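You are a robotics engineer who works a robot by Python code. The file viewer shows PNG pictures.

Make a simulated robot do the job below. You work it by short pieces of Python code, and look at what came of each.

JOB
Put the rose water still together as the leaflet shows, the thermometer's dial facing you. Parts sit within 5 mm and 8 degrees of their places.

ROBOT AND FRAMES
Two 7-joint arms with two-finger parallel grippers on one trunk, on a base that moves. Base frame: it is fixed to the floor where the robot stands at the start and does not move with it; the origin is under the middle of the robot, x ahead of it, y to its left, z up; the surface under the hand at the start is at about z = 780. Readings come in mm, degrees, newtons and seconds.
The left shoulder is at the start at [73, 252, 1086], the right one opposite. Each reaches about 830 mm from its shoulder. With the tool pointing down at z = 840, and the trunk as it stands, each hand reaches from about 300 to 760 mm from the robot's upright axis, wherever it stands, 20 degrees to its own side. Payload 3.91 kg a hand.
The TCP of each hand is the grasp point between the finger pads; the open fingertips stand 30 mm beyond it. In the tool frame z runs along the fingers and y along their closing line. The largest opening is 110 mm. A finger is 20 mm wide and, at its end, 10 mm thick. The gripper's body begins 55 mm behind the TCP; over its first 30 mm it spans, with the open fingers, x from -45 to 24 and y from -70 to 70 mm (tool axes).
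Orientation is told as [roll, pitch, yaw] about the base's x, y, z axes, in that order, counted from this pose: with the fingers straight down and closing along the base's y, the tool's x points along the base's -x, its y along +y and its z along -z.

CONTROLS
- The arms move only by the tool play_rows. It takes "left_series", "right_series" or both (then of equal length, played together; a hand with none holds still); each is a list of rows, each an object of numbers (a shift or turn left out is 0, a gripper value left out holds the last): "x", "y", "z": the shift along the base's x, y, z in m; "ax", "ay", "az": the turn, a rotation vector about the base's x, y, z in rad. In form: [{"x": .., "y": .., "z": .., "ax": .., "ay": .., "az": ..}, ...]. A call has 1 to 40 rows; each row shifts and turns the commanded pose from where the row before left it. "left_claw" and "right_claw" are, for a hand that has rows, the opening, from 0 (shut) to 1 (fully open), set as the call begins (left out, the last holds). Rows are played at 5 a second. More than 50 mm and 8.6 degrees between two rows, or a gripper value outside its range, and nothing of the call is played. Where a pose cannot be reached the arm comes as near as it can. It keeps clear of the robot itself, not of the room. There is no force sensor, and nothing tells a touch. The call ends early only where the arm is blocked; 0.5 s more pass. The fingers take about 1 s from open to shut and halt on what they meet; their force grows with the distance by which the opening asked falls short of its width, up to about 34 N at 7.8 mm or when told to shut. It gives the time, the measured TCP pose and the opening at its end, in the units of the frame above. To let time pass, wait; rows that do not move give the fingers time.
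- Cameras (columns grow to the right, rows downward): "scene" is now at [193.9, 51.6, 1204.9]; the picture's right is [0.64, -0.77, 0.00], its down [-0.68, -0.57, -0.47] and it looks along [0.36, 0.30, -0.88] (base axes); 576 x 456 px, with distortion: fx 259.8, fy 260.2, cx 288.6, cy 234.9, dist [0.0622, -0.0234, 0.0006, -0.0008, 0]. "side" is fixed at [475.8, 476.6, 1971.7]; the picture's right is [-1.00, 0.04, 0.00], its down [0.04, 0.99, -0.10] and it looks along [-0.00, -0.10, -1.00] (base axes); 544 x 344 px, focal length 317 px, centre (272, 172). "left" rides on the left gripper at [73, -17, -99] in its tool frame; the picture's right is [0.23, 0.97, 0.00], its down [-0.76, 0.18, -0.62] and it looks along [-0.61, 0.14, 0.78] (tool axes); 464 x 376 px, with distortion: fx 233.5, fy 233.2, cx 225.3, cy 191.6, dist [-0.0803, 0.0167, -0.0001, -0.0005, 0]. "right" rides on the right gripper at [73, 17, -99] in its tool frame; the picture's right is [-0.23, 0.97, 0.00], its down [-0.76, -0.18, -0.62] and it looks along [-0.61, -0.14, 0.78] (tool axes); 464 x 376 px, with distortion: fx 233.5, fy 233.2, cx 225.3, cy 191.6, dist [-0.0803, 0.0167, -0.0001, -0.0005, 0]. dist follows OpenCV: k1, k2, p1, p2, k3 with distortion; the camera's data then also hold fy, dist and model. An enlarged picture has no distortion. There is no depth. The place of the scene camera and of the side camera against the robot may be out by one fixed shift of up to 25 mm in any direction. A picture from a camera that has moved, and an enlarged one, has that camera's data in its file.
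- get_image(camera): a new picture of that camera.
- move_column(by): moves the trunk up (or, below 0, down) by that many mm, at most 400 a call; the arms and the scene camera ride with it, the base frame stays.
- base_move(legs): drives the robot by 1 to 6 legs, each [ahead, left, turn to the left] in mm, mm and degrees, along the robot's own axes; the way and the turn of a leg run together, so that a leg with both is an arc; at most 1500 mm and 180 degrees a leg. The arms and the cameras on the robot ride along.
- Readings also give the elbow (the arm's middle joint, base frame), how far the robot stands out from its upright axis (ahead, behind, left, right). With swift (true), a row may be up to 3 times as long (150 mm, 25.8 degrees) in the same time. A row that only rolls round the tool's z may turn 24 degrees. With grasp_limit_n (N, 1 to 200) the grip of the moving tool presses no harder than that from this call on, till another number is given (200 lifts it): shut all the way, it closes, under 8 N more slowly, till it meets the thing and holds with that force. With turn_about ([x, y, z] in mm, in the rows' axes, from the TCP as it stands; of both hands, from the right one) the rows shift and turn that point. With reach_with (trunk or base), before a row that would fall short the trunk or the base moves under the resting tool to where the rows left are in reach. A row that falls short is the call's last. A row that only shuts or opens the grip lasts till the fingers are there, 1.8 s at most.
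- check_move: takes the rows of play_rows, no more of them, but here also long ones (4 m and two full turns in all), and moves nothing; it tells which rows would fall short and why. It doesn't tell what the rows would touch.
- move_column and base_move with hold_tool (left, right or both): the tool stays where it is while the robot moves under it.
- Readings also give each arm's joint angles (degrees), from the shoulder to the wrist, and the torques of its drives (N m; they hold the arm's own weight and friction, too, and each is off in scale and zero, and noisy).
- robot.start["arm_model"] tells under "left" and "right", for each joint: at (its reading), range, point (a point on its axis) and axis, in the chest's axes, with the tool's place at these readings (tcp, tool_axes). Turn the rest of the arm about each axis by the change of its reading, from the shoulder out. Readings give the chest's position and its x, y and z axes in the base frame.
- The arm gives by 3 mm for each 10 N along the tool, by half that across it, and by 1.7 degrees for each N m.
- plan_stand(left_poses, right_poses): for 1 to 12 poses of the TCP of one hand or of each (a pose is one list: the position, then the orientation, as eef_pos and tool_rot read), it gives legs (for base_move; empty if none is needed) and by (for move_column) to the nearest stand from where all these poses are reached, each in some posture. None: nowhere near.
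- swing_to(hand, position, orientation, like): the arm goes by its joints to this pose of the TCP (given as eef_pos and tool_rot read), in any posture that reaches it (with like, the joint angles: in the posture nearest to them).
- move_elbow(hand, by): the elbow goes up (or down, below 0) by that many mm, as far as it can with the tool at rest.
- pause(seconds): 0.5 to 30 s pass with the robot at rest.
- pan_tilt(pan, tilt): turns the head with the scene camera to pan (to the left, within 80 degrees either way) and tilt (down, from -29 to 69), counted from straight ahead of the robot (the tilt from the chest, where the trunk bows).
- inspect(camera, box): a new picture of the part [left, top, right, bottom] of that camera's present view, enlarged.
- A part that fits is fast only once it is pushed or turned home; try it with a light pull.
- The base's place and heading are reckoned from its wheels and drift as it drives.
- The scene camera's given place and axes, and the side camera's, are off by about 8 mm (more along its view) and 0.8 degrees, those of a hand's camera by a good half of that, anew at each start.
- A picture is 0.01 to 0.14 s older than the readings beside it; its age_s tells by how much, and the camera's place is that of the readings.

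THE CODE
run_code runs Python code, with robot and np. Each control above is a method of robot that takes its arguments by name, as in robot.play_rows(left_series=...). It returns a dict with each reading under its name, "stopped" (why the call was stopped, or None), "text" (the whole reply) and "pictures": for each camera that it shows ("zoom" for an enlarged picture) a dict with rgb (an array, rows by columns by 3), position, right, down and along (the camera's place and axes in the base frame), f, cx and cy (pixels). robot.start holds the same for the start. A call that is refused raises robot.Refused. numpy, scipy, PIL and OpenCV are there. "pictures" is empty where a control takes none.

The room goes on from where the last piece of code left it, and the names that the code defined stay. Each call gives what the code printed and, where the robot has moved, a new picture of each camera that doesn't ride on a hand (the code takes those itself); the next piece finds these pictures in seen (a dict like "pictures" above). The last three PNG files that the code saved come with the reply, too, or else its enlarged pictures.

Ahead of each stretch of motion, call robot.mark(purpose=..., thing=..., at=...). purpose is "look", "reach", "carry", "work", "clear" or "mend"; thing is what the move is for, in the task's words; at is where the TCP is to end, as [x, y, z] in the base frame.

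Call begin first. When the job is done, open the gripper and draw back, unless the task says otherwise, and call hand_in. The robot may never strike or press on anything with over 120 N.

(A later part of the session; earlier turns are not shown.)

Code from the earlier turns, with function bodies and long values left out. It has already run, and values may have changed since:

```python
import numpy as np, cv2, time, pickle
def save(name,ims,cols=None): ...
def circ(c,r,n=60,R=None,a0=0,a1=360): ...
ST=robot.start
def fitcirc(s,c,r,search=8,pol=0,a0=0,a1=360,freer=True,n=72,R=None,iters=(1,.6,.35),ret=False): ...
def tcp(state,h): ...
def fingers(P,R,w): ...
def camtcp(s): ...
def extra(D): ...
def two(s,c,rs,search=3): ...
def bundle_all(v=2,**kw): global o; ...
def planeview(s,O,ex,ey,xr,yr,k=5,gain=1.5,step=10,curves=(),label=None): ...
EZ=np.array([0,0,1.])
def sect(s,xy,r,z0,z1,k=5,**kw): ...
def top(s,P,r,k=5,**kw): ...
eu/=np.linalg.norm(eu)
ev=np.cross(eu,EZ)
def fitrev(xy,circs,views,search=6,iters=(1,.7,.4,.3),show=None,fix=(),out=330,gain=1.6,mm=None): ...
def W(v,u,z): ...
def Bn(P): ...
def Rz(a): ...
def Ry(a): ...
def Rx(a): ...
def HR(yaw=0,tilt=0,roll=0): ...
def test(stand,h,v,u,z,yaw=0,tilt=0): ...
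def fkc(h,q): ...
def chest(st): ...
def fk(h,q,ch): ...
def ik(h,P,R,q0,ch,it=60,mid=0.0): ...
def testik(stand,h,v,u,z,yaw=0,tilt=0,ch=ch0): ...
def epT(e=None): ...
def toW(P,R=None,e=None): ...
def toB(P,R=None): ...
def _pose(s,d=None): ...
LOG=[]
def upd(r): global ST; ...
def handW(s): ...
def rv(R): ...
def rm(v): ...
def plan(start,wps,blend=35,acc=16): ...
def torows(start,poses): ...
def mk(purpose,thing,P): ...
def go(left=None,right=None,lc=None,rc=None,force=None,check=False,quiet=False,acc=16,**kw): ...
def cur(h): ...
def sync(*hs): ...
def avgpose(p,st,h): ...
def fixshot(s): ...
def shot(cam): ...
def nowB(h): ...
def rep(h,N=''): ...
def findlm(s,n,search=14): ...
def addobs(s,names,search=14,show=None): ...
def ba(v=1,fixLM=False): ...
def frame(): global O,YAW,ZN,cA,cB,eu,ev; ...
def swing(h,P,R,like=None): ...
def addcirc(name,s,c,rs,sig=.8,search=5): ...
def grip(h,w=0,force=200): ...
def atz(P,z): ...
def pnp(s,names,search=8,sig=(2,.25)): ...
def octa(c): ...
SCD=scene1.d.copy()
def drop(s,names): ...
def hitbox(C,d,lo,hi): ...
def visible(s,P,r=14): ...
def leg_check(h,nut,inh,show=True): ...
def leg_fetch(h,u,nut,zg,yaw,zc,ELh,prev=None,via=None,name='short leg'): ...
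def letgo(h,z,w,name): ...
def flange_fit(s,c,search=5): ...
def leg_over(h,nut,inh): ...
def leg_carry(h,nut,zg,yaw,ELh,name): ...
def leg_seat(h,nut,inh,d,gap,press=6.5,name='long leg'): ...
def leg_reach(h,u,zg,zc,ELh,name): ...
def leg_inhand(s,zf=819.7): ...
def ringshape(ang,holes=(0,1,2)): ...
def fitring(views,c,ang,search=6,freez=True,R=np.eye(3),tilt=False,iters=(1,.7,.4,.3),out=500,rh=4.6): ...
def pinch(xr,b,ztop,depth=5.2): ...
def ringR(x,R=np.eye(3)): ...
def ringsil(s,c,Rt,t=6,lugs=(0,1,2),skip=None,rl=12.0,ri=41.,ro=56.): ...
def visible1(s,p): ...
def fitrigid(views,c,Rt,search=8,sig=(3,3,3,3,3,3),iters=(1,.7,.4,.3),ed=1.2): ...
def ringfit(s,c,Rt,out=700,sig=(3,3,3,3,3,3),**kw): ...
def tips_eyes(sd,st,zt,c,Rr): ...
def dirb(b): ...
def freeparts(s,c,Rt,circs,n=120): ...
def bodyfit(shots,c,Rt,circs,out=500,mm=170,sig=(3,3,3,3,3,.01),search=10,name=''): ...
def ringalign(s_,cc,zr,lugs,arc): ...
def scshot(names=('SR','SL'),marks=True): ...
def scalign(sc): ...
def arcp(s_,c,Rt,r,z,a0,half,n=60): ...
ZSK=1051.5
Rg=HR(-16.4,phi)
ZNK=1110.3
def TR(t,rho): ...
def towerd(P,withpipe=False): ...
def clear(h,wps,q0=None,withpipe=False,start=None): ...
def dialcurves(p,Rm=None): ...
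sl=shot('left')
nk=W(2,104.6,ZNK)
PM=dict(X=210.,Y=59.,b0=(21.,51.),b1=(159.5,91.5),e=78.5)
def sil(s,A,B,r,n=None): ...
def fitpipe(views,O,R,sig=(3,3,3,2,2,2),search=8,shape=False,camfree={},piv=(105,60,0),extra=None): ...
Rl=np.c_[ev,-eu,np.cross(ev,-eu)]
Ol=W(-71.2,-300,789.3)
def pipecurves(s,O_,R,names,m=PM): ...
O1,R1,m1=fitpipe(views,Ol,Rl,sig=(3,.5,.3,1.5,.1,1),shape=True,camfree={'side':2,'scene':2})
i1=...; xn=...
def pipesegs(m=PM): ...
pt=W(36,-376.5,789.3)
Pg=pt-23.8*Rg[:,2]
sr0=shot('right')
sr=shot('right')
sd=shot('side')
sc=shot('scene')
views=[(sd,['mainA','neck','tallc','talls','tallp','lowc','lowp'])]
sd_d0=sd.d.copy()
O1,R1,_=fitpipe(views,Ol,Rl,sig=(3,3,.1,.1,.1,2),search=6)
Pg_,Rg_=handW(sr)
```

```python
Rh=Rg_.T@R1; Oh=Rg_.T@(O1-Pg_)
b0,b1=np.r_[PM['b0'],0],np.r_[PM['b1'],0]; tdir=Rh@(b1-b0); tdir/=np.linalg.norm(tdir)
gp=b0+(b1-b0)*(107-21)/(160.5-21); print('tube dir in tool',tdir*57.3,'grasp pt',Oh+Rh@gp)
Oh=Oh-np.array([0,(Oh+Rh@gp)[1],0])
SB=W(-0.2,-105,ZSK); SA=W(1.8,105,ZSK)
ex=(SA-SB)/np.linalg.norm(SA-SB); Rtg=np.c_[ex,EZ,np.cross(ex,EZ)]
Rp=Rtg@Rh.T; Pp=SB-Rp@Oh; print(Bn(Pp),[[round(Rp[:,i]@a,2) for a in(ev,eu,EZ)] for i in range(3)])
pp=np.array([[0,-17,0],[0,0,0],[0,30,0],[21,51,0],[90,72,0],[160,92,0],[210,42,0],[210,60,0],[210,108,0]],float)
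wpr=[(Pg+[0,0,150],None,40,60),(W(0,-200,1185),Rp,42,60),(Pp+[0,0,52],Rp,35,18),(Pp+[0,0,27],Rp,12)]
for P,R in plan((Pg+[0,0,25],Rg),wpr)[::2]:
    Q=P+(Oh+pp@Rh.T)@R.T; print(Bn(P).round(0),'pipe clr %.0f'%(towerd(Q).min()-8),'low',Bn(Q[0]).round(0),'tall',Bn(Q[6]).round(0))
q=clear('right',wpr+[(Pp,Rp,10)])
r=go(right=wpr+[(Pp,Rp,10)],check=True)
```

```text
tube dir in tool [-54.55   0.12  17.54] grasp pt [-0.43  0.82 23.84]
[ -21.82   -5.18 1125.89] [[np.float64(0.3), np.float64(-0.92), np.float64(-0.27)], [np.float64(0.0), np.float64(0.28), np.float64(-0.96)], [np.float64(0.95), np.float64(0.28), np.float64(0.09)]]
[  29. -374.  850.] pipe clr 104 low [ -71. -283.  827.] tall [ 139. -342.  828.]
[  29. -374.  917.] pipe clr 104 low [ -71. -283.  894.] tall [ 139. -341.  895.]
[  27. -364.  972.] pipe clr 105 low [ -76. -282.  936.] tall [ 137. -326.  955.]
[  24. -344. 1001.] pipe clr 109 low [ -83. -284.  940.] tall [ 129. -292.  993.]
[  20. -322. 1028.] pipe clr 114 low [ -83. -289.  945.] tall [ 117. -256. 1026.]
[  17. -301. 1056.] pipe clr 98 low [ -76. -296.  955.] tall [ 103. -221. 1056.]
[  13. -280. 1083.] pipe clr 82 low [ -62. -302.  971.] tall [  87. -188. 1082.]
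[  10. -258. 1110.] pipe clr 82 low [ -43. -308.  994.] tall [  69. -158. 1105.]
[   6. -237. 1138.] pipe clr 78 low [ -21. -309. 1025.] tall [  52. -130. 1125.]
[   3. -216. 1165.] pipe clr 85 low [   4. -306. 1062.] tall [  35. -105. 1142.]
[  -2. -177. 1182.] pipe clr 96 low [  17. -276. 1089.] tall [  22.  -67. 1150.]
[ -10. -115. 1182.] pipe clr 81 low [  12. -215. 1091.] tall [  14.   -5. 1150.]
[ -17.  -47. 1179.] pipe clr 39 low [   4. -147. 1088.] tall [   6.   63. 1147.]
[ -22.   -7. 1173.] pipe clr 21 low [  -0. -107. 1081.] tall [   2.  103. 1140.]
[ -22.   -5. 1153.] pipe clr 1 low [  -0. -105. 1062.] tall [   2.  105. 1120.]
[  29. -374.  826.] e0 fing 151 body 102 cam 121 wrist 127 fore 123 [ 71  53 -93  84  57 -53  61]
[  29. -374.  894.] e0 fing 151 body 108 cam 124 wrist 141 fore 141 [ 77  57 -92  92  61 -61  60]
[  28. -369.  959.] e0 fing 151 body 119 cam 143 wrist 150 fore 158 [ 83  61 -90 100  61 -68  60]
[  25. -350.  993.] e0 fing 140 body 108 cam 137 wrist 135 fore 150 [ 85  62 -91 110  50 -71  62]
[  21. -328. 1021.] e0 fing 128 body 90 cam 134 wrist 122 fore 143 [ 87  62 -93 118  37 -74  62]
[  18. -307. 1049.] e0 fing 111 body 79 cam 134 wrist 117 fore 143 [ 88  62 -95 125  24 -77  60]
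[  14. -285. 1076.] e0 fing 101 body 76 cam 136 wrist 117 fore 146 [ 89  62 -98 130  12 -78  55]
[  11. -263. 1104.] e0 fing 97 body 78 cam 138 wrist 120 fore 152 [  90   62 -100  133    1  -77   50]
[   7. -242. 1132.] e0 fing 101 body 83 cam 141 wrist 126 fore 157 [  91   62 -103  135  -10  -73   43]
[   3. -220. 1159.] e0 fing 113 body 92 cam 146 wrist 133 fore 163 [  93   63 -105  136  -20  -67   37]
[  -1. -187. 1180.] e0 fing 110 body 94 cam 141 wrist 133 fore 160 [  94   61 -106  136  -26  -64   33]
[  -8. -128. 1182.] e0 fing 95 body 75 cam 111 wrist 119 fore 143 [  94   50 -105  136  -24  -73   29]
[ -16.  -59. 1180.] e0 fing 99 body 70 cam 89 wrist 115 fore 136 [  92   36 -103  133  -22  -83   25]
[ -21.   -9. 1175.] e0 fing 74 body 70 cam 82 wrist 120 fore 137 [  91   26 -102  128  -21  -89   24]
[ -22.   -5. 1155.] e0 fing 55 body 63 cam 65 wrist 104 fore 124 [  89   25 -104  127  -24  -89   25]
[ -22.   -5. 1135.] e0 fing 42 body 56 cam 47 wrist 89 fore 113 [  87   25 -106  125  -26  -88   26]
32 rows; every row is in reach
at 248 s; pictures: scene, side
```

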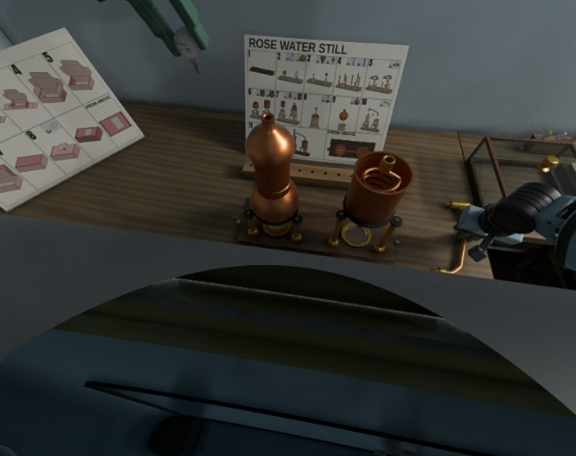

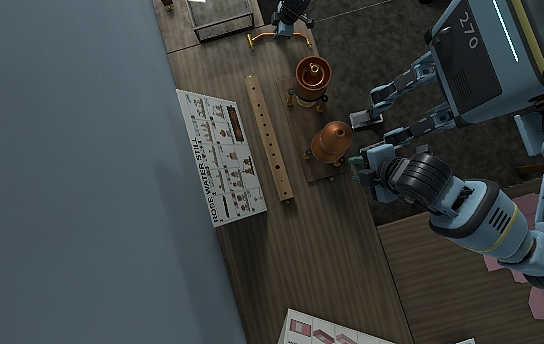

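```python
mk('carry','pipe',Pp)
go(right=[(Pg+[0,0,25],None,10)],acc=6)
if ST['right_grip_width']>9:
    go(right=[(Pg+[0,0,150],None,40,60),(W(0,-200,1185),Rp,42,60),(Pp+[0,0,55],Rp,35,18),(Pp+[0,0,29],Rp,12)],acc=12)
def looks():
    global sl,sr,sc,sd
    sl=shot('left'); sr=shot('right'); sc=shot('scene'); sc.d=SCD.copy(); sd=shot('side')
looks()
P_,R_=handW(sr); O2=P_+R_@Oh; R2=R_@Rh
al=['main','neck','tallc','talls','tallp','lowc','lowp','knee']
print(Bn(O2),Bn(O2+R2@[210,59,0]))
save('a.png',[s_.look(O2+R2@[105,40,0],300,out=950,asp=.7,gain=1.5,grid=False,curves=pipecurves(s_,O2,R2,al)) for s_ in (sc,sd)])
save('b.png',[sl.look(O2+R2@[210,55,0],130,out=650,gain=1.5,grid=False,curves=pipecurves(sl,O2,R2,al[1:5])),cv2.resize(sr.raw,None,fx=1.5,fy=1.5)])
```

```text
right 3 at [  27.8 -375.7  837.2] err [-0.8 -1.5  0.3] rot [-0.   0.1  0.2] w 11.3 q [72, 54, -93, 86, 58, -55, 60] t 249.2
right 29 at [ -23.9   -4.4 1155.3] err [-2.2  0.3  0.4] rot [-0.2  0.  -0.1] w 0.3 q [88, 25, -104, 127, -24, -89, 24] t 255.6
[  -2.53 -104.47 1081.19] [  -0.1   105.69 1139.58]
at 256 s; pictures: scene, side, a.png, b.png
```

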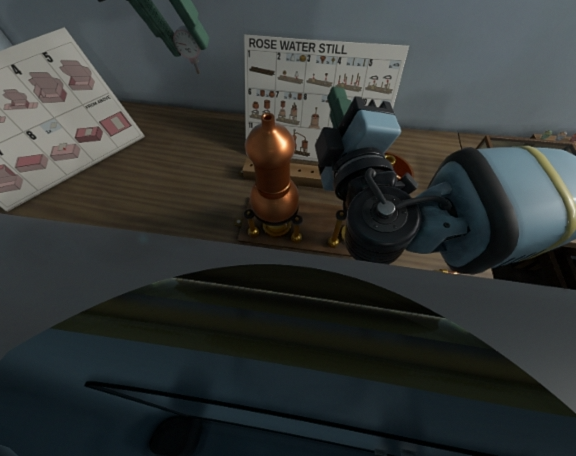

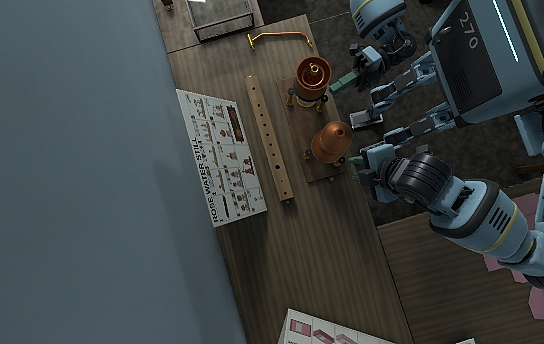

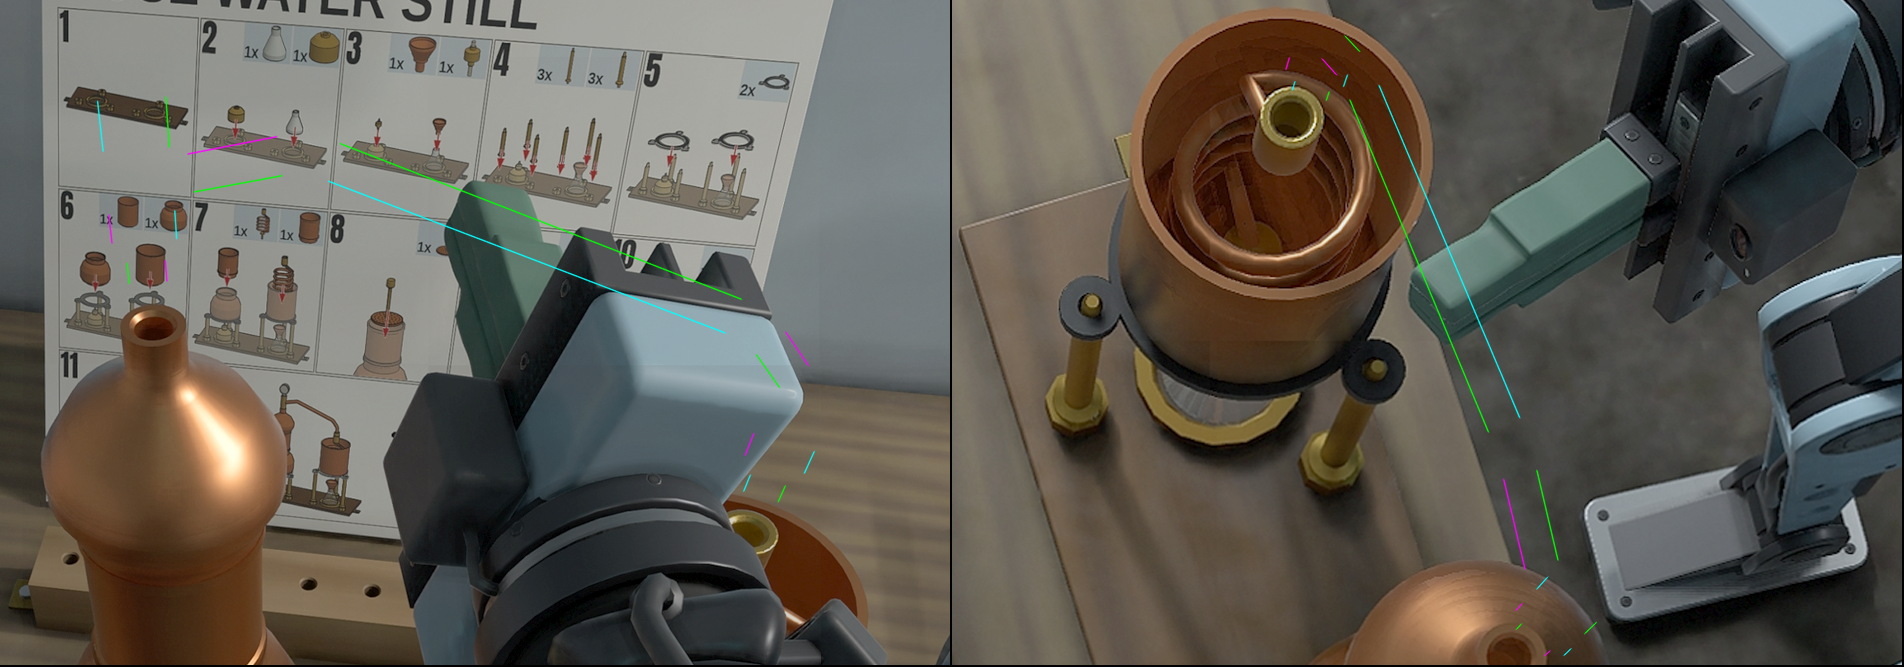

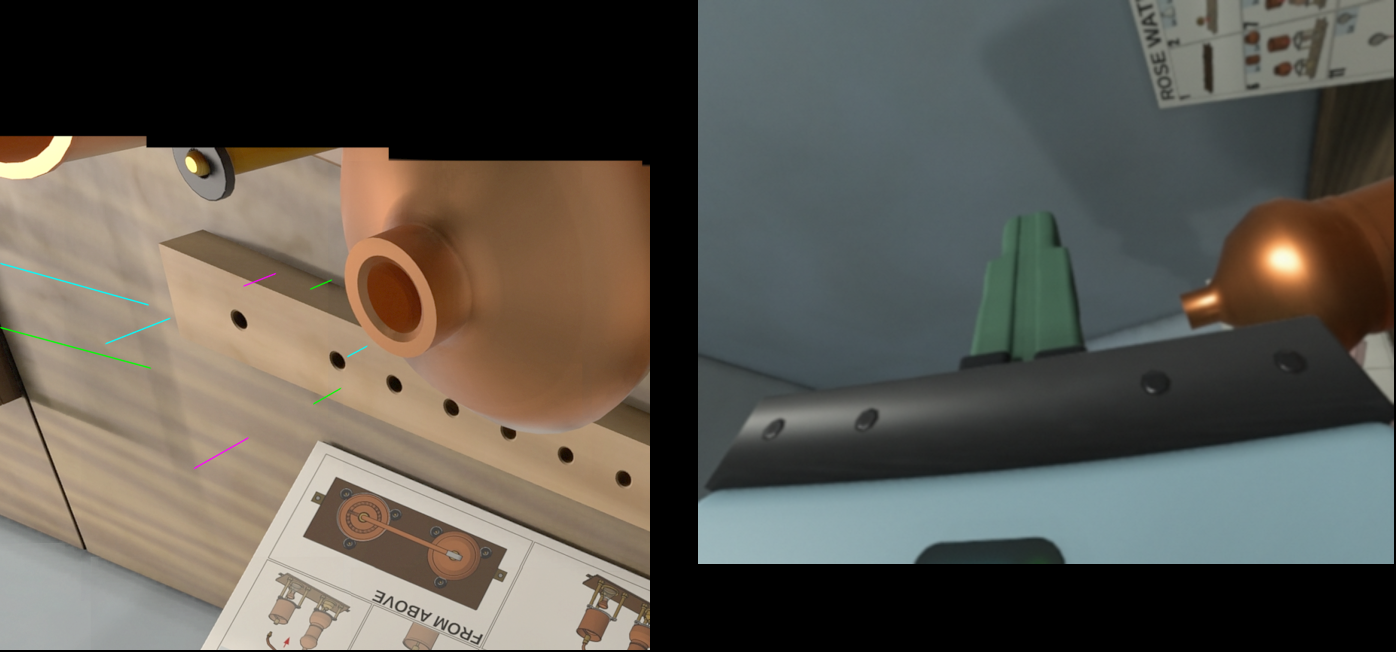

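```python
print(list(LOG[-1].keys()))
for L in LOG[-9:]:
    print(L.get('time_s'),L.get('right_grip_width'),L.get('left_grip_width'),[np.round(v,1).tolist() for k,v in L.items() if 'right' in k and 'torq' in k], L.get('right_eef_pos'))
print(LOG[-2]['text'] if 'text' in LOG[-2] else '')
Opl=W(0,0,789.3)
save('a.png',[planeview(sd,Opl,ev,-eu,(-95,165),(265,420),k=5,gain=1.5,label='side')])
ws=[(L.get('time_s'),L.get('left_grip_width'),L.get('right_grip_width'),np.round(L.get('left_eef_pos',[0,0,0])[2]),np.round(L.get('right_eef_pos',[0,0,0])[2])) for L in LOG]
print([tuple(float(a) for a in w) for w in ws if w[0] and 150<w[0]<200])
```

```text
['stopped', 'text', 'time_s', 'left_eef_pos', 'left_tool_rot', 'left_grip_width', 'left_joint angles', 'left_joint torques', 'left_elbow', 'right_eef_pos', 'right_tool_rot', 'right_grip_width', 'right_joint angles', 'right_joint torques', 'right_elbow', "right joints allow a turn about the tool's z of", 'trunk travel left (down, up)', 'robot x, y, heading', 'stands out', 'chest position', 'chest axes', 'head pan, tilt']
238.4 39.6 46.4 [[12.9, 1.8, 6.1, 1.2, -0.3, 0.0, 0.1]] [430.8, -158.7, 961.0]
239.6 39.6 46.4 [[13.3, 1.9, 6.3, 1.7, -0.3, 0.0, 0.1]] [430.9, -159.0, 960.5]
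240.8 39.6 32.7 [[13.2, 1.8, 6.2, 1.6, -0.3, -0.0, 0.1]] [430.7, -158.8, 960.6]
242.6 39.6 32.7 [[13.3, 1.7, 6.3, 1.6, -0.3, -0.0, 0.2]] [430.8, -158.8, 960.5]
245.5 39.6 32.7 [[13.6, 1.7, 6.3, 1.8, -0.4, -0.0, 0.2]] [430.8, -158.8, 960.5]
247.8 31.8 32.7 [[13.4, 2.7, 5.0, 1.7, -0.2, 0.1, 0.1]] [442.2, -165.9, 811.6]
248.3 10.0 32.7 [[13.5, 3.5, 5.1, 1.9, -0.4, 0.0, 0.2]] [442.1, -165.5, 811.6]
249.2 11.3 32.7 [[13.5, 3.0, 5.4, 1.4, -0.2, 0.0, 0.1]] [442.1, -166.8, 837.6]
255.6 0.3 32.7 [[13.6, -0.1, 5.7, 3.0, -1.3, -0.2, 0.1]] [303.4, 181.2, 1154.9]
time_s: 249.2
left_eef_pos: [285.4, 405.3, 1220.6]
left_tool_rot: [-16.3, -13.4, 17.6]
left_grip_width: 32.7
left_joint angles: [122.8, 48.6, -98.7, 100.6, 106.2, -75.9, 53.9]
left_joint torques: [15.19, -2.29, 7.88, -2.75, -0.05, 0.44, -0.08]
left_elbow: [-23.1, 608.6, 1352.2]
right_eef_pos: [442.1, -166.8, 837.6]
right_tool_rot: [0.0, -17.9, -2.4]
right_grip_width: 11.3
right_joint angles: [71.5, 53.8, -92.7, 85.7, 57.9, -54.8, 60.4]
right_joint torques: [13.46, 3.0, 5.44, 1.41, -0.21, 0.0, 0.1]
right_elbow: [184.5, -356.3, 1157.4]
right joints allow a turn about the tool's z of: [120.0, -250.0]
trunk travel left (down, up): [-510.0, 5.0]
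robot x, y, heading: [-132.7, 85.3, 13.4]
stands out: [528.0, 280.0, 554.0, 570.0]
chest position: [-146.1, 83.0, 1259.2]
chest axes: [[0.9615, 0.2349, -0.1429], [-0.2374, 0.9714, 0.0], [0.1388, 0.0339, 0.9897]]
head pan, tilt: [8.1, 60.1]
[(152.9, 74.7, 30.3, 996.0, 1004.0), (154.1, 74.7, 30.3, 976.0, 1005.0), (154.8, 74.7, 30.3, 976.0, 1006.0), (155.5, 94.5, 30.3, 976.0, 1005.0), (158.9, 94.5, 30.3, 936.0, 1005.0), (160.5, 34.6, 30.3, 858.0, 1006.0), (161.0, 3.1, 30.3, 858.0, 1005.0), (162.0, 3.1, 30.3, 870.0, 1005.0), (168.2, 3.1, 30.3, 1008.0, 1006.0), (169.5, 3.1, 30.3, 990.0, 1006.0), (170.3, 26.0, 30.3, 989.0, 1005.0), (175.7, 26.0, 30.3, 882.0, 1006.0), (176.7, 95.8, 30.3, 882.0, 1005.0), (178.4, 95.8, 30.3, 833.0, 1006.0), (179.2, 73.7, 30.3, 832.0, 1005.0), (180.1, 73.7, 30.3, 840.0, 1005.0), (185.7, 73.7, 30.3, 1026.0, 1005.0), (187.3, 73.7, 30.3, 1001.0, 1006.0), (187.9, 95.9, 30.3, 1001.0, 1005.0), (190.8, 95.9, 39.6, 1011.0, 951.0), (191.3, 95.9, 21.6, 1011.0, 951.0), (192.8, 95.9, 21.6, 1011.0, 1004.0), (195.9, 95.9, 21.6, 1009.0, 1164.0), (199.1, 95.9, 21.6, 1010.0, 1126.0)]
at 256 s; pictures: a.png
```

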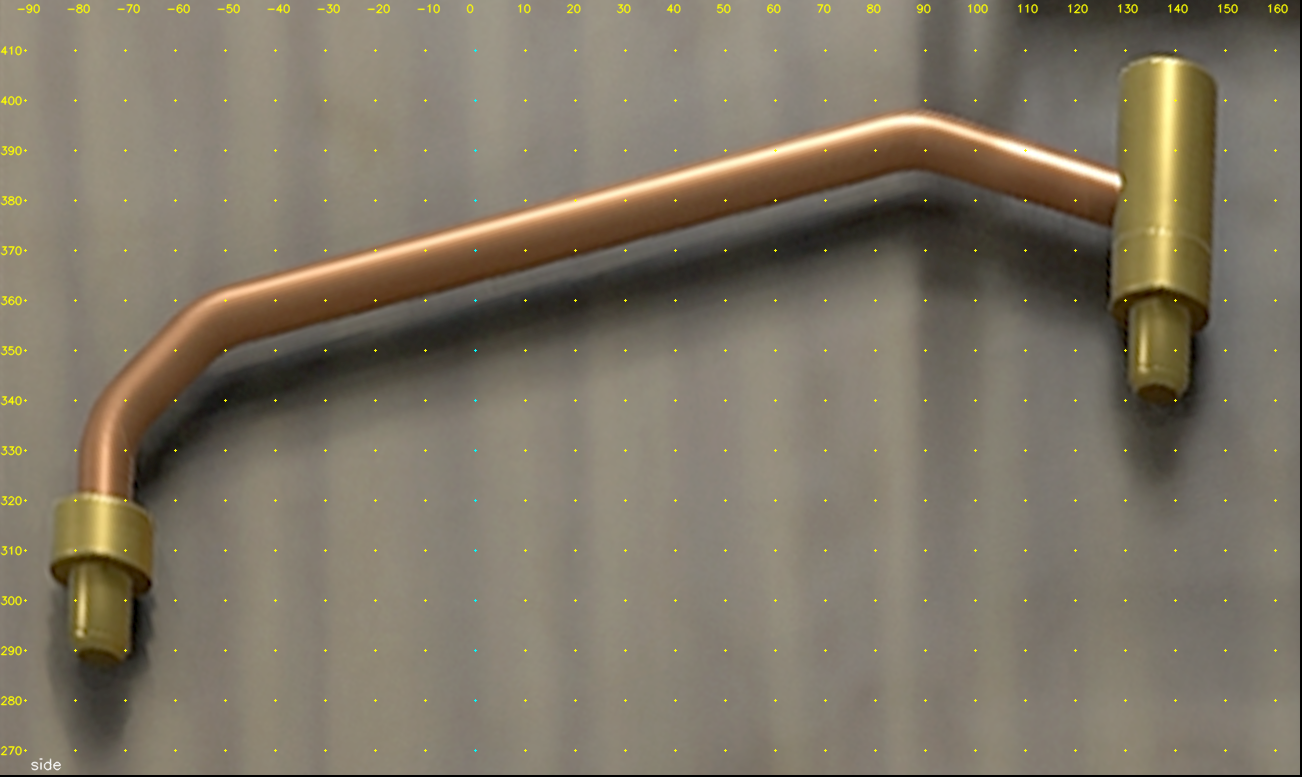

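```python
print([tuple(float(a) for a in w) for w in ws if w[0] and 128<w[0]<156])
print([tuple(float(a) for a in w) for w in ws if w[0] and 199<w[0]<222])
save('a.png',[sr0.look(pt,70,out=650,gain=1.8,pts=[pt]),sr.look(handW(sr)[0]+handW(sr)[1][:,2]*15,70,out=650,gain=1.6),sd.look(handW(sr)[0],90,out=650,gain=1.5,grid=False)])
```

```text
[(131.5, 38.0, 15.8, 945.0, 963.0), (132.9, 38.0, 15.8, 945.0, 944.0), (133.6, 38.0, 30.3, 945.0, 944.0), (137.2, 98.5, 30.3, 885.0, 1004.0), (138.2, 74.3, 30.3, 885.0, 1005.0), (141.9, 0.0, 30.3, 998.0, 1005.0), (144.9, 95.6, 30.3, 884.0, 1005.0), (146.0, 74.7, 30.3, 884.0, 1005.0), (147.1, 74.7, 30.3, 893.0, 1005.0), (148.6, 74.7, 30.3, 926.0, 1005.0), (152.9, 74.7, 30.3, 996.0, 1004.0), (154.1, 74.7, 30.3, 976.0, 1005.0), (154.8, 74.7, 30.3, 976.0, 1006.0), (155.5, 94.5, 30.3, 976.0, 1005.0)]
[(199.1, 95.9, 21.6, 1010.0, 1126.0), (200.7, 95.9, 21.6, 1010.0, 1081.0), (202.1, 95.9, 21.6, 1010.0, 1056.0), (202.6, 95.9, 21.6, 1010.0, 1056.0), (203.2, 95.9, 21.6, 1011.0, 1056.0), (203.9, 95.9, 39.6, 1011.0, 1057.0), (207.6, 95.9, 39.6, 1011.0, 960.0), (209.4, 95.9, 39.6, 1010.0, 960.0), (211.0, 34.2, 39.6, 906.0, 961.0), (212.0, 34.2, 39.6, 873.0, 961.0), (213.3, 14.4, 39.6, 873.0, 961.0), (217.8, 14.4, 39.6, 1132.0, 961.0), (220.0, 14.4, 39.6, 1066.0, 960.0), (221.0, 14.4, 39.6, 1059.0, 960.0), (221.8, 29.5, 39.6, 1059.0, 961.0)]
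at 256 s; pictures: a.png
```

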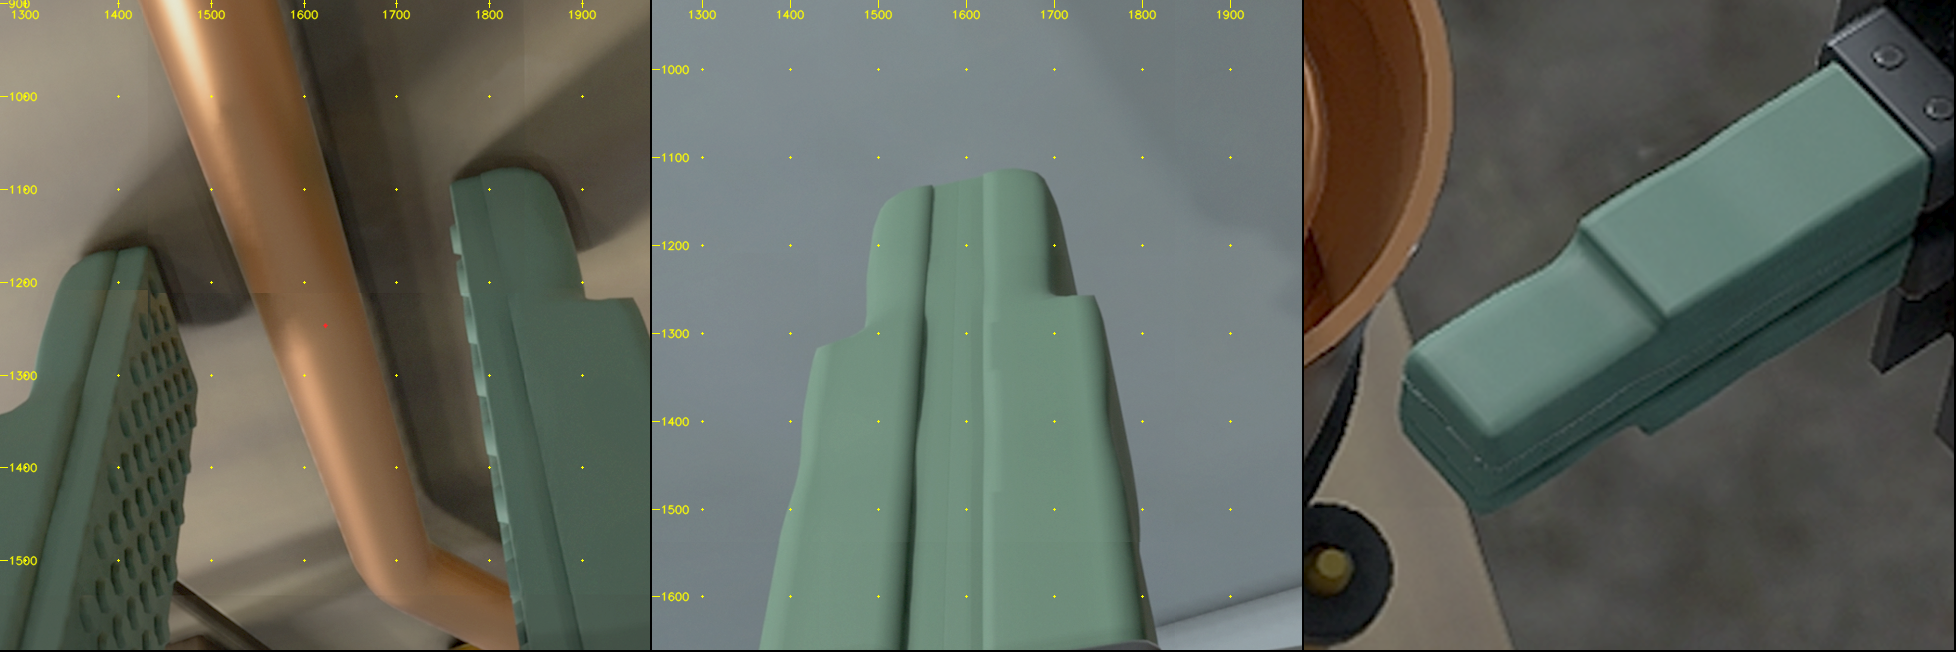

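```python
R1g=rm(EZ*np.radians(1.6))@Rl; 
views=[(sd,['main','neck','tallc','talls','tallp','lowc','lowp'])]
O1,R1,_=fitpipe(views,W(-74.7,-305.3,789.3),R1g,sig=(3,3,.1,.1,.1,2),search=6)
O1=O1-0.8*eu; print(Bn(O1),Bn(O1+R1@[210,59,0]))
gp=b0+(b1-b0)*(113-21)/(160.5-21); pt=O1+R1@gp; td=R1@(b1-b0); yawp=np.degrees(np.arctan2(td@eu,td@ev)); print(Bn(pt),yawp)
phi=14; Rg=HR(yawp,phi); dz=30-(9.3-10*np.sin(np.radians(phi)))/np.cos(np.radians(phi)); Pg=pt-dz*Rg[:,2]; print(dz)
Rh=Rg.T@R1; Oh=Rg.T@(O1-Pg); Rp=Rtg@Rh.T; Pp=SB-Rp@Oh
wb=[(W(-5,-200,1150),None,42,70),(Pg+[0,0,150],Rg,44,50),(Pg-Rg[:,2]*55,Rg,30)]
wpr=[(Pg+[0,0,150],None,40,60),(W(0,-200,1185),Rp,42,60),(Pp+[0,0,55],Rp,35,18),(Pp+[0,0,27],Rp,12)]
r=go(right=wb+[(Pg,Rg,10)]+wpr+[(Pp,Rp,10)],check=True)
if 'every row is in reach' in r['text']:
    mk('mend','pipe',Pg)
    go(right=wb,rc=32)
    looks()
    save('a.png',[sr.look(pt,200,out=800,gain=1.4,pts=[pt],curves=pipecurves(sr,O1,R1,['main','neck','talls','tallc','tallp']))])
```

```text
x [ 0.3  -0.75  0.01 -0.01  0.   -0.17  0.    0.    0.    0.  ] 
sd [0.11 0.2  0.1  0.1  0.1  0.14 2.   2.   2.   2.  ] cost 15.8
[ -74.59 -305.66  789.28] [ 137.13 -358.15  789.29]
[  40.78 -380.47  789.3 ] -14.610060703231833
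22.908573275477753
63 rows; every row is in reach
right 26 at [  20.1 -375.2  865.9] err [-2.5 -0.1  1. ] rot [-0.1 -0.3 -0. ] w 31.8 q [77, 56, -96, 88, 65, -58, 56] t 261.3
at 261 s; pictures: scene, side, a.png
```

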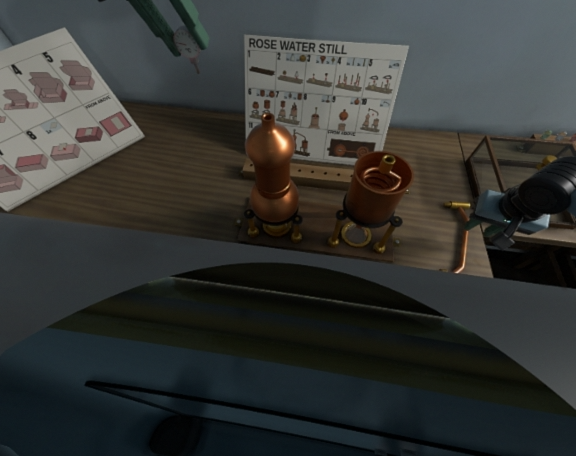

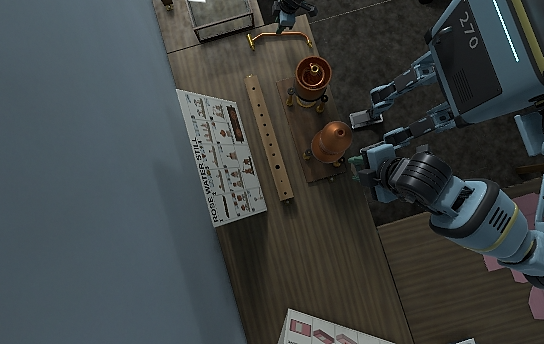

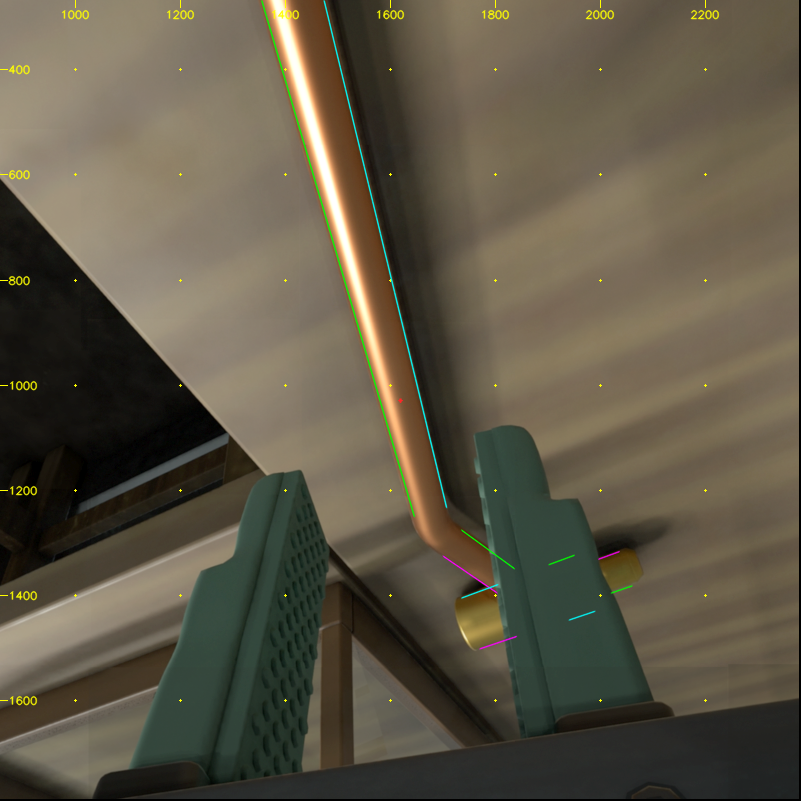

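```python
Pc=Pg+1.0*ev+0.4*eu-[0,0,0.3]
go(right=[(Pc-Rg[:,2]*15,Rg,16,8),(Pc,Rg,7)])
grip('right',0,200)
looks(); Pg_,Rg_=handW(sr)
O1b,R1b,_=fitpipe([(sd,['mainA','neck','tallc','talls','tallp','lowc','lowp'])],O1+0.8*eu,R1,sig=(3,3,.1,.1,.1,2),search=6)
Rh=Rg_.T@R1b; Oh=Rg_.T@(O1b-Pg_); print('grasp',Oh+Rh@gp); Oh=Oh-np.array([0,(Oh+Rh@gp)[1],0])
im0=sr.look(pt,110,out=600,gain=1.6)
go(right=[(Pc+[0,0,20],None,7)],acc=5)
looks(); P_,R_=handW(sr); O2=P_+R_@Oh; R2=R_@Rh
save('a.png',[im0,sr.look(O2+R2@gp,110,out=600,gain=1.6,curves=pipecurves(sr,O2,R2,['main'])),sd.look(O2+R2@[105,50,0],280,out=600,gain=1.5,grid=False,curves=pipecurves(sd,O2+.8*eu,R2,al))])
```

```text
right 6 at [  34.8 -378.5  811.9] err [-1.6 -0.2  0.7] rot [-0.  -0.2  0. ] w 31.8 q [72, 50, -96, 77, 65, -52, 53] t 262.8
right  at [  34.9 -378.3  812. ] err [-1.5  0.   0.8] rot [-0.  -0.2 -0. ] w 10.1 q [72, 50, -96, 77, 65, -52, 53] t 263.6
x [ 0.01 -0.2   0.01 -0.01  0.   -0.26  0.    0.    0.    0.  ] 
sd [0.11 0.19 0.1  0.1  0.1  0.13 2.   2.   2.   2.  ] cost 21.3
grasp [-0.29  0.42 23.49]
right 4 at [  32.7 -377.9  830.7] err [-3.8 -0.1 -0.5] rot [ 0.  -0.1  0.1] w 10.1 q [74, 52, -95, 80, 65, -54, 53] t 264.8
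at 265 s; pictures: scene, side, a.png
```

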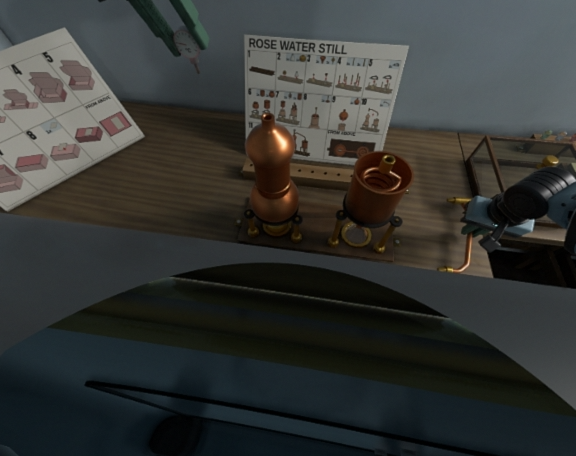

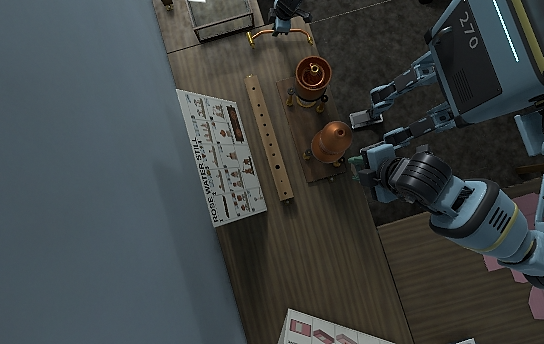

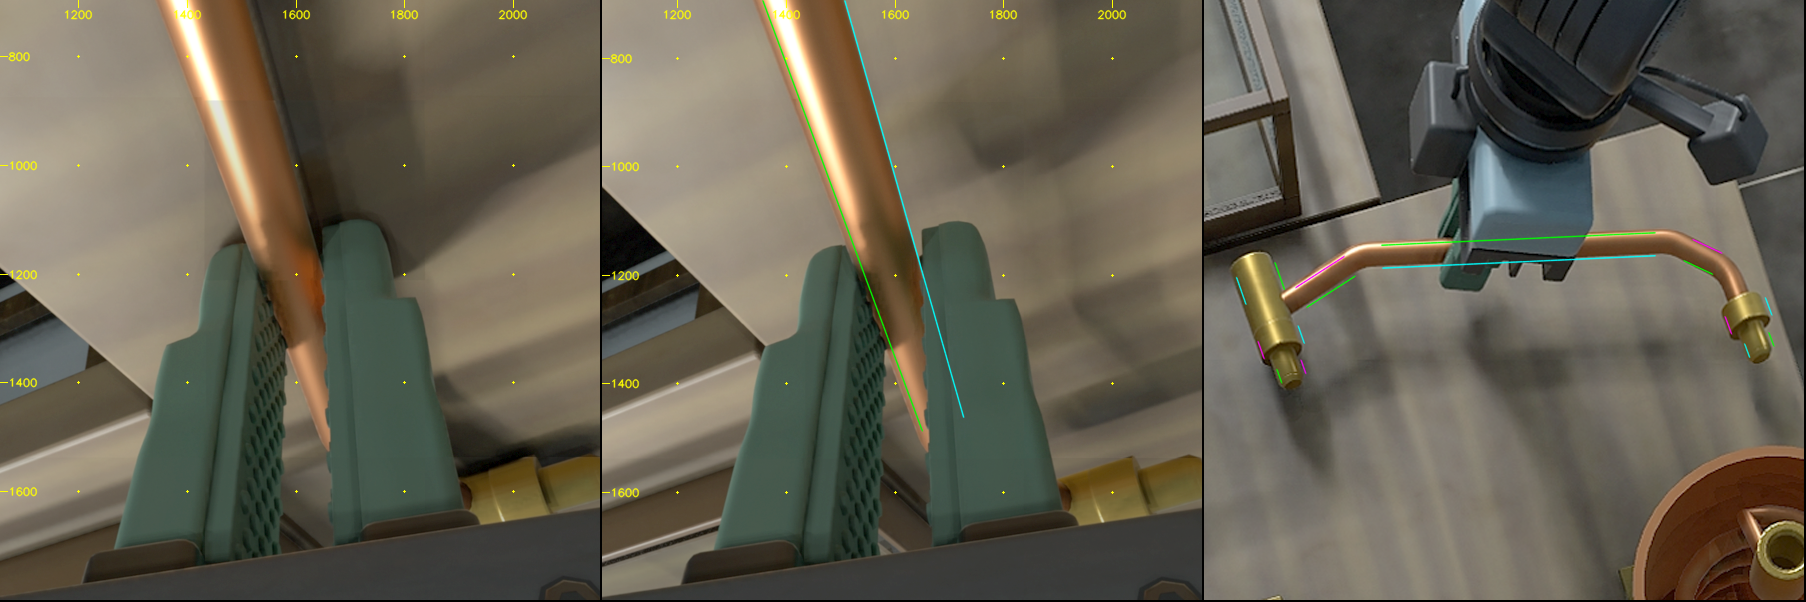

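```python
Rp=Rtg@Rh.T; Pp=SB-Rp@Oh
mk('carry','pipe',Pp)
Pv=Pp+1.5*ev
go(right=[(Pc+[0,0,150],None,32,60),(W(0,-200,1185),Rp,38,60),(Pv+[0,0,55],Rp,32,18),(Pv+[0,0,29],Rp,12)],acc=10)
looks()
P_,R_=handW(sr); O2=P_+R_@Oh; R2=R_@Rh
print(Bn(O2),Bn(O2+R2@[210,59,0]))
save('a.png',[s_.look(O2+R2@[105,40,0],300,out=950,asp=.7,gain=1.5,grid=False,curves=pipecurves(s_,O2,R2,al)) for s_ in (sc,sd)])
save('b.png',[sl.look(O2+R2@[210,55,0],130,out=650,gain=1.5,grid=False,curves=pipecurves(sl,O2,R2,al[1:5])),cv2.resize(sr.raw,None,fx=1.5,fy=1.5)])
```

```text
right 33 at [ -22.3    2.7 1156.9] err [-1.9 -0.2 -0.2] rot [-0.1  0.1  0.1] w 10.1 q [91, 21, -105, 126, -20, -94, 26] t 271.8
[  -0.46 -104.81 1080.44] [   1.12  105.26 1139.17]
at 272 s; pictures: scene, side, a.png, b.png
```

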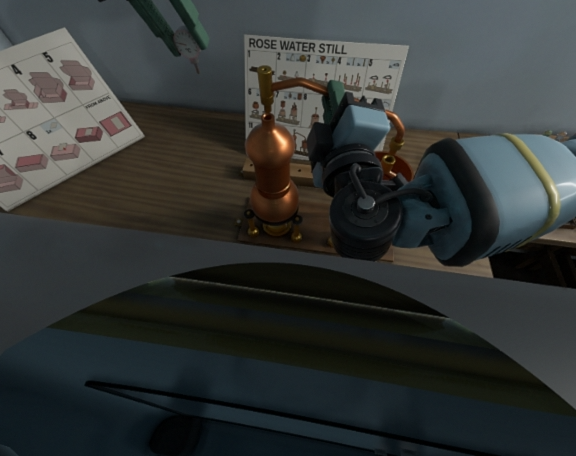

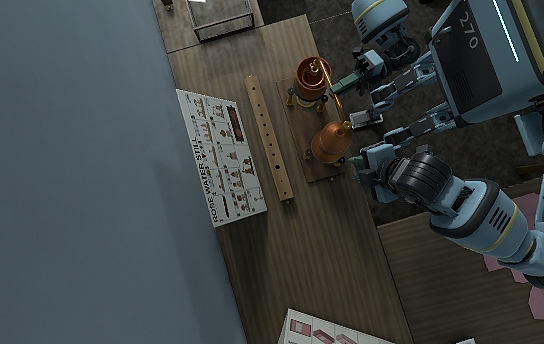

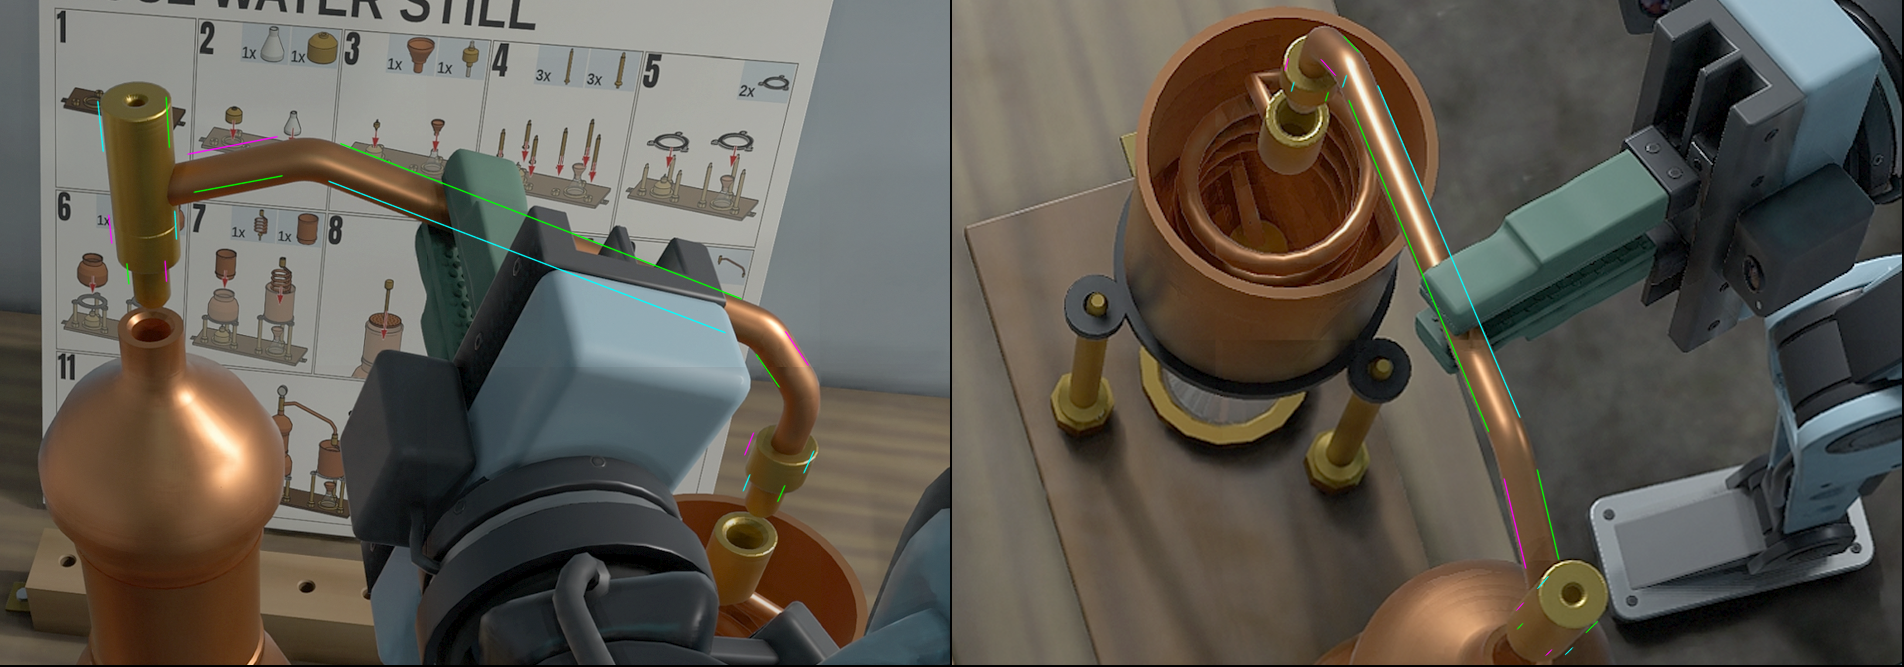

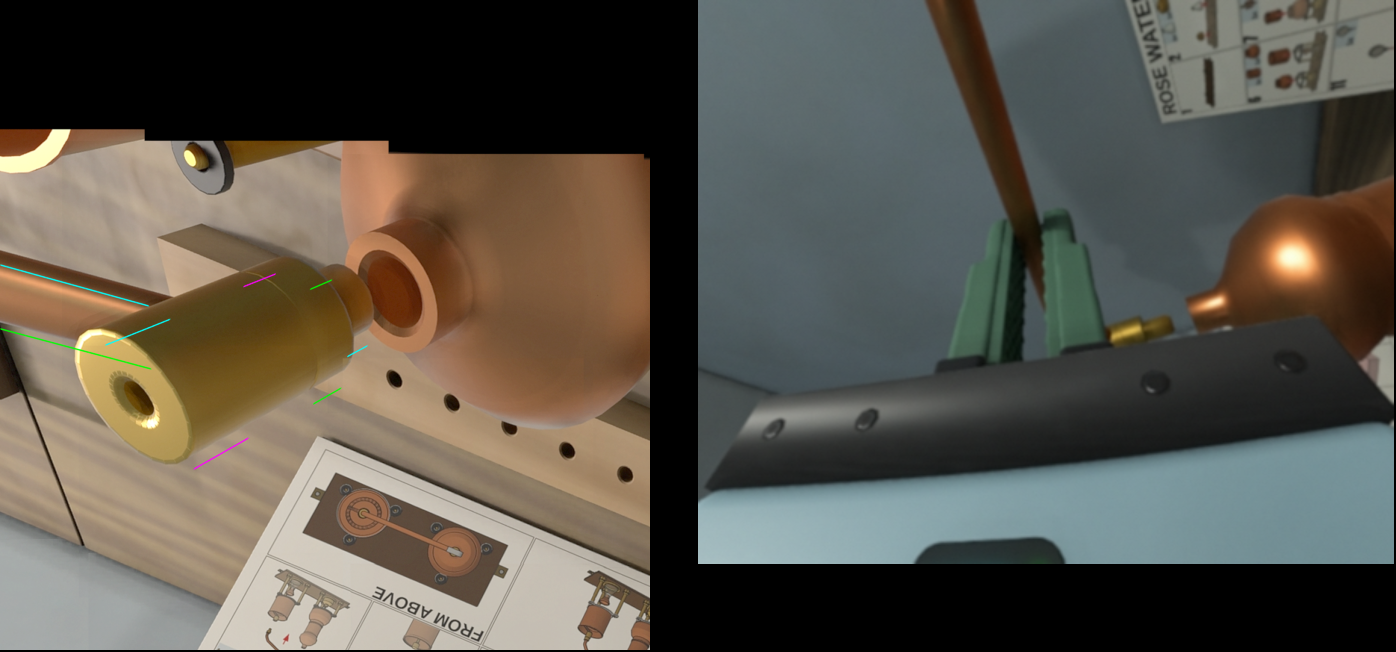

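```python
def secs(z1A=1190,z1B=1110,k=8):
    ims=[]
    for s_ in (sc,sl,sr,sd):
        C,_=s_.pose(); d_=np.r_[(SA-C)[:2],0]; d_/=np.linalg.norm(d_); x_=np.cross(d_,EZ)
        if s_ is sd: continue
        ims.append(sect(s_,SA[:2],20,1090,z1A,k=k,gain=1.6,step=5,label='A %s x=(%.2f v,%.2f u)'%(s_.cam,x_@ev,x_@eu)))
    for s_ in (sc,sd):
        C,_=s_.pose(); d_=np.r_[(SB-C)[:2],0]; d_/=np.linalg.norm(d_); x_=np.cross(d_,EZ)
        ims.append(sect(s_,SB[:2],20,1010,z1B,k=k,gain=1.6,step=5,label='B %s x=(%.2f v,%.2f u)'%(s_.cam,x_@ev,x_@eu)))
    return ims
save('a.png',secs())
```

```text
at 272 s; pictures: a.png
```

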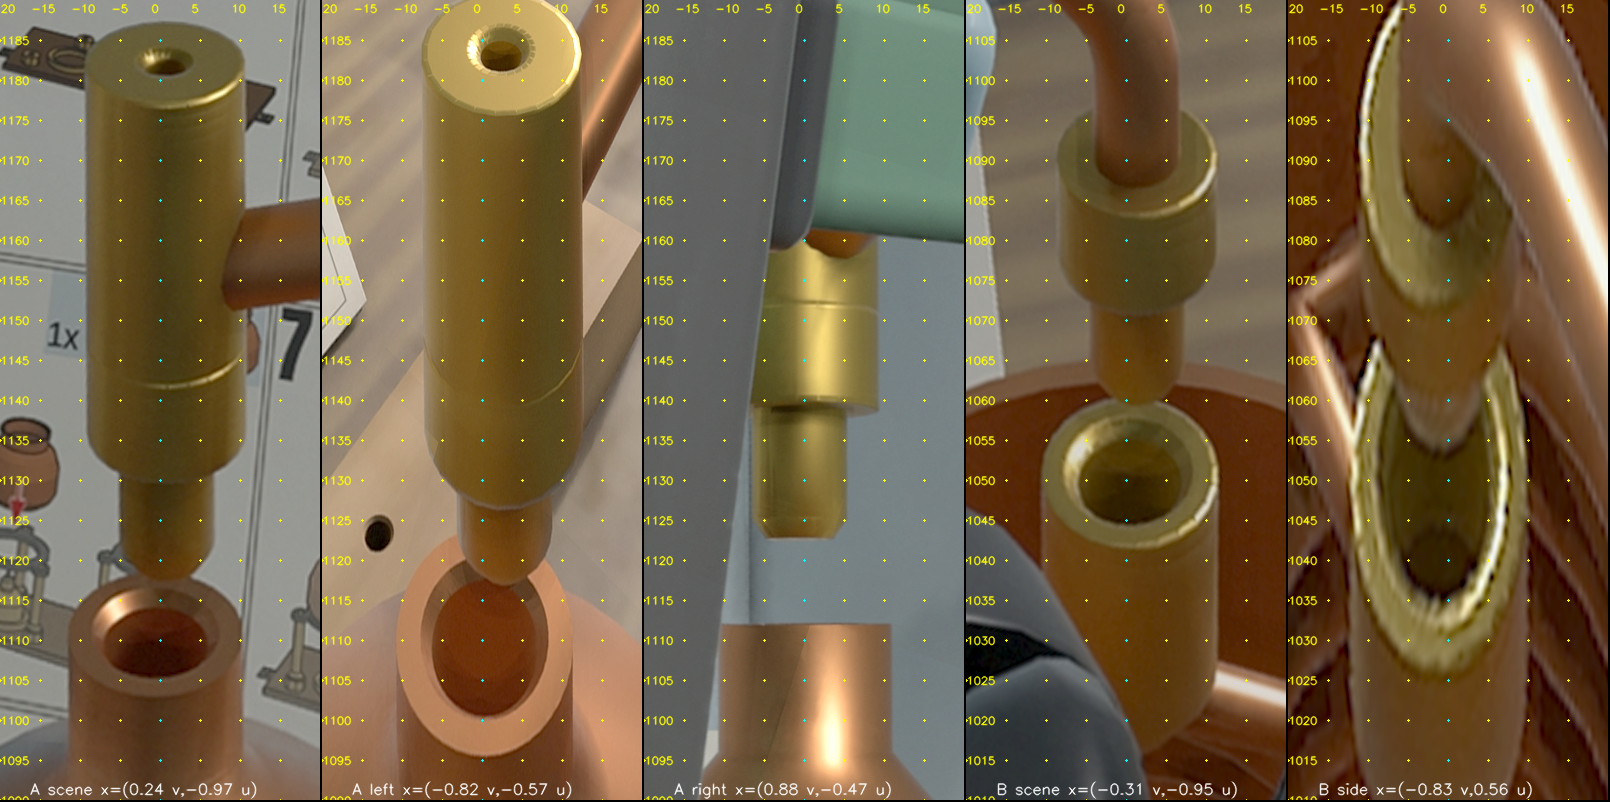

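```python
P0,R0_=cur('right'); gpw=O2+R2@gp
dR=rm(EZ*np.radians(-0.36))@rm(ev*np.radians(0.4))
R3=dR@R0_; P3=gpw+dR@(P0-gpw)+1.15*ev+1.0*eu; zs=P3[2]-27.8
go(right=[(P3-[0,0,5],R3,4,2),(P3-[0,0,18],R3,3.5)])
looks(); save('a.png',secs())
```

```text
right 6 at [ -20.9    4.  1139.3] err [-1.7  0.1  0.2] rot [-0.   0.1  0.1] w 10.1 q [89, 20, -107, 124, -22, -95, 28] t 273.3
at 273 s; pictures: scene, side, a.png
```

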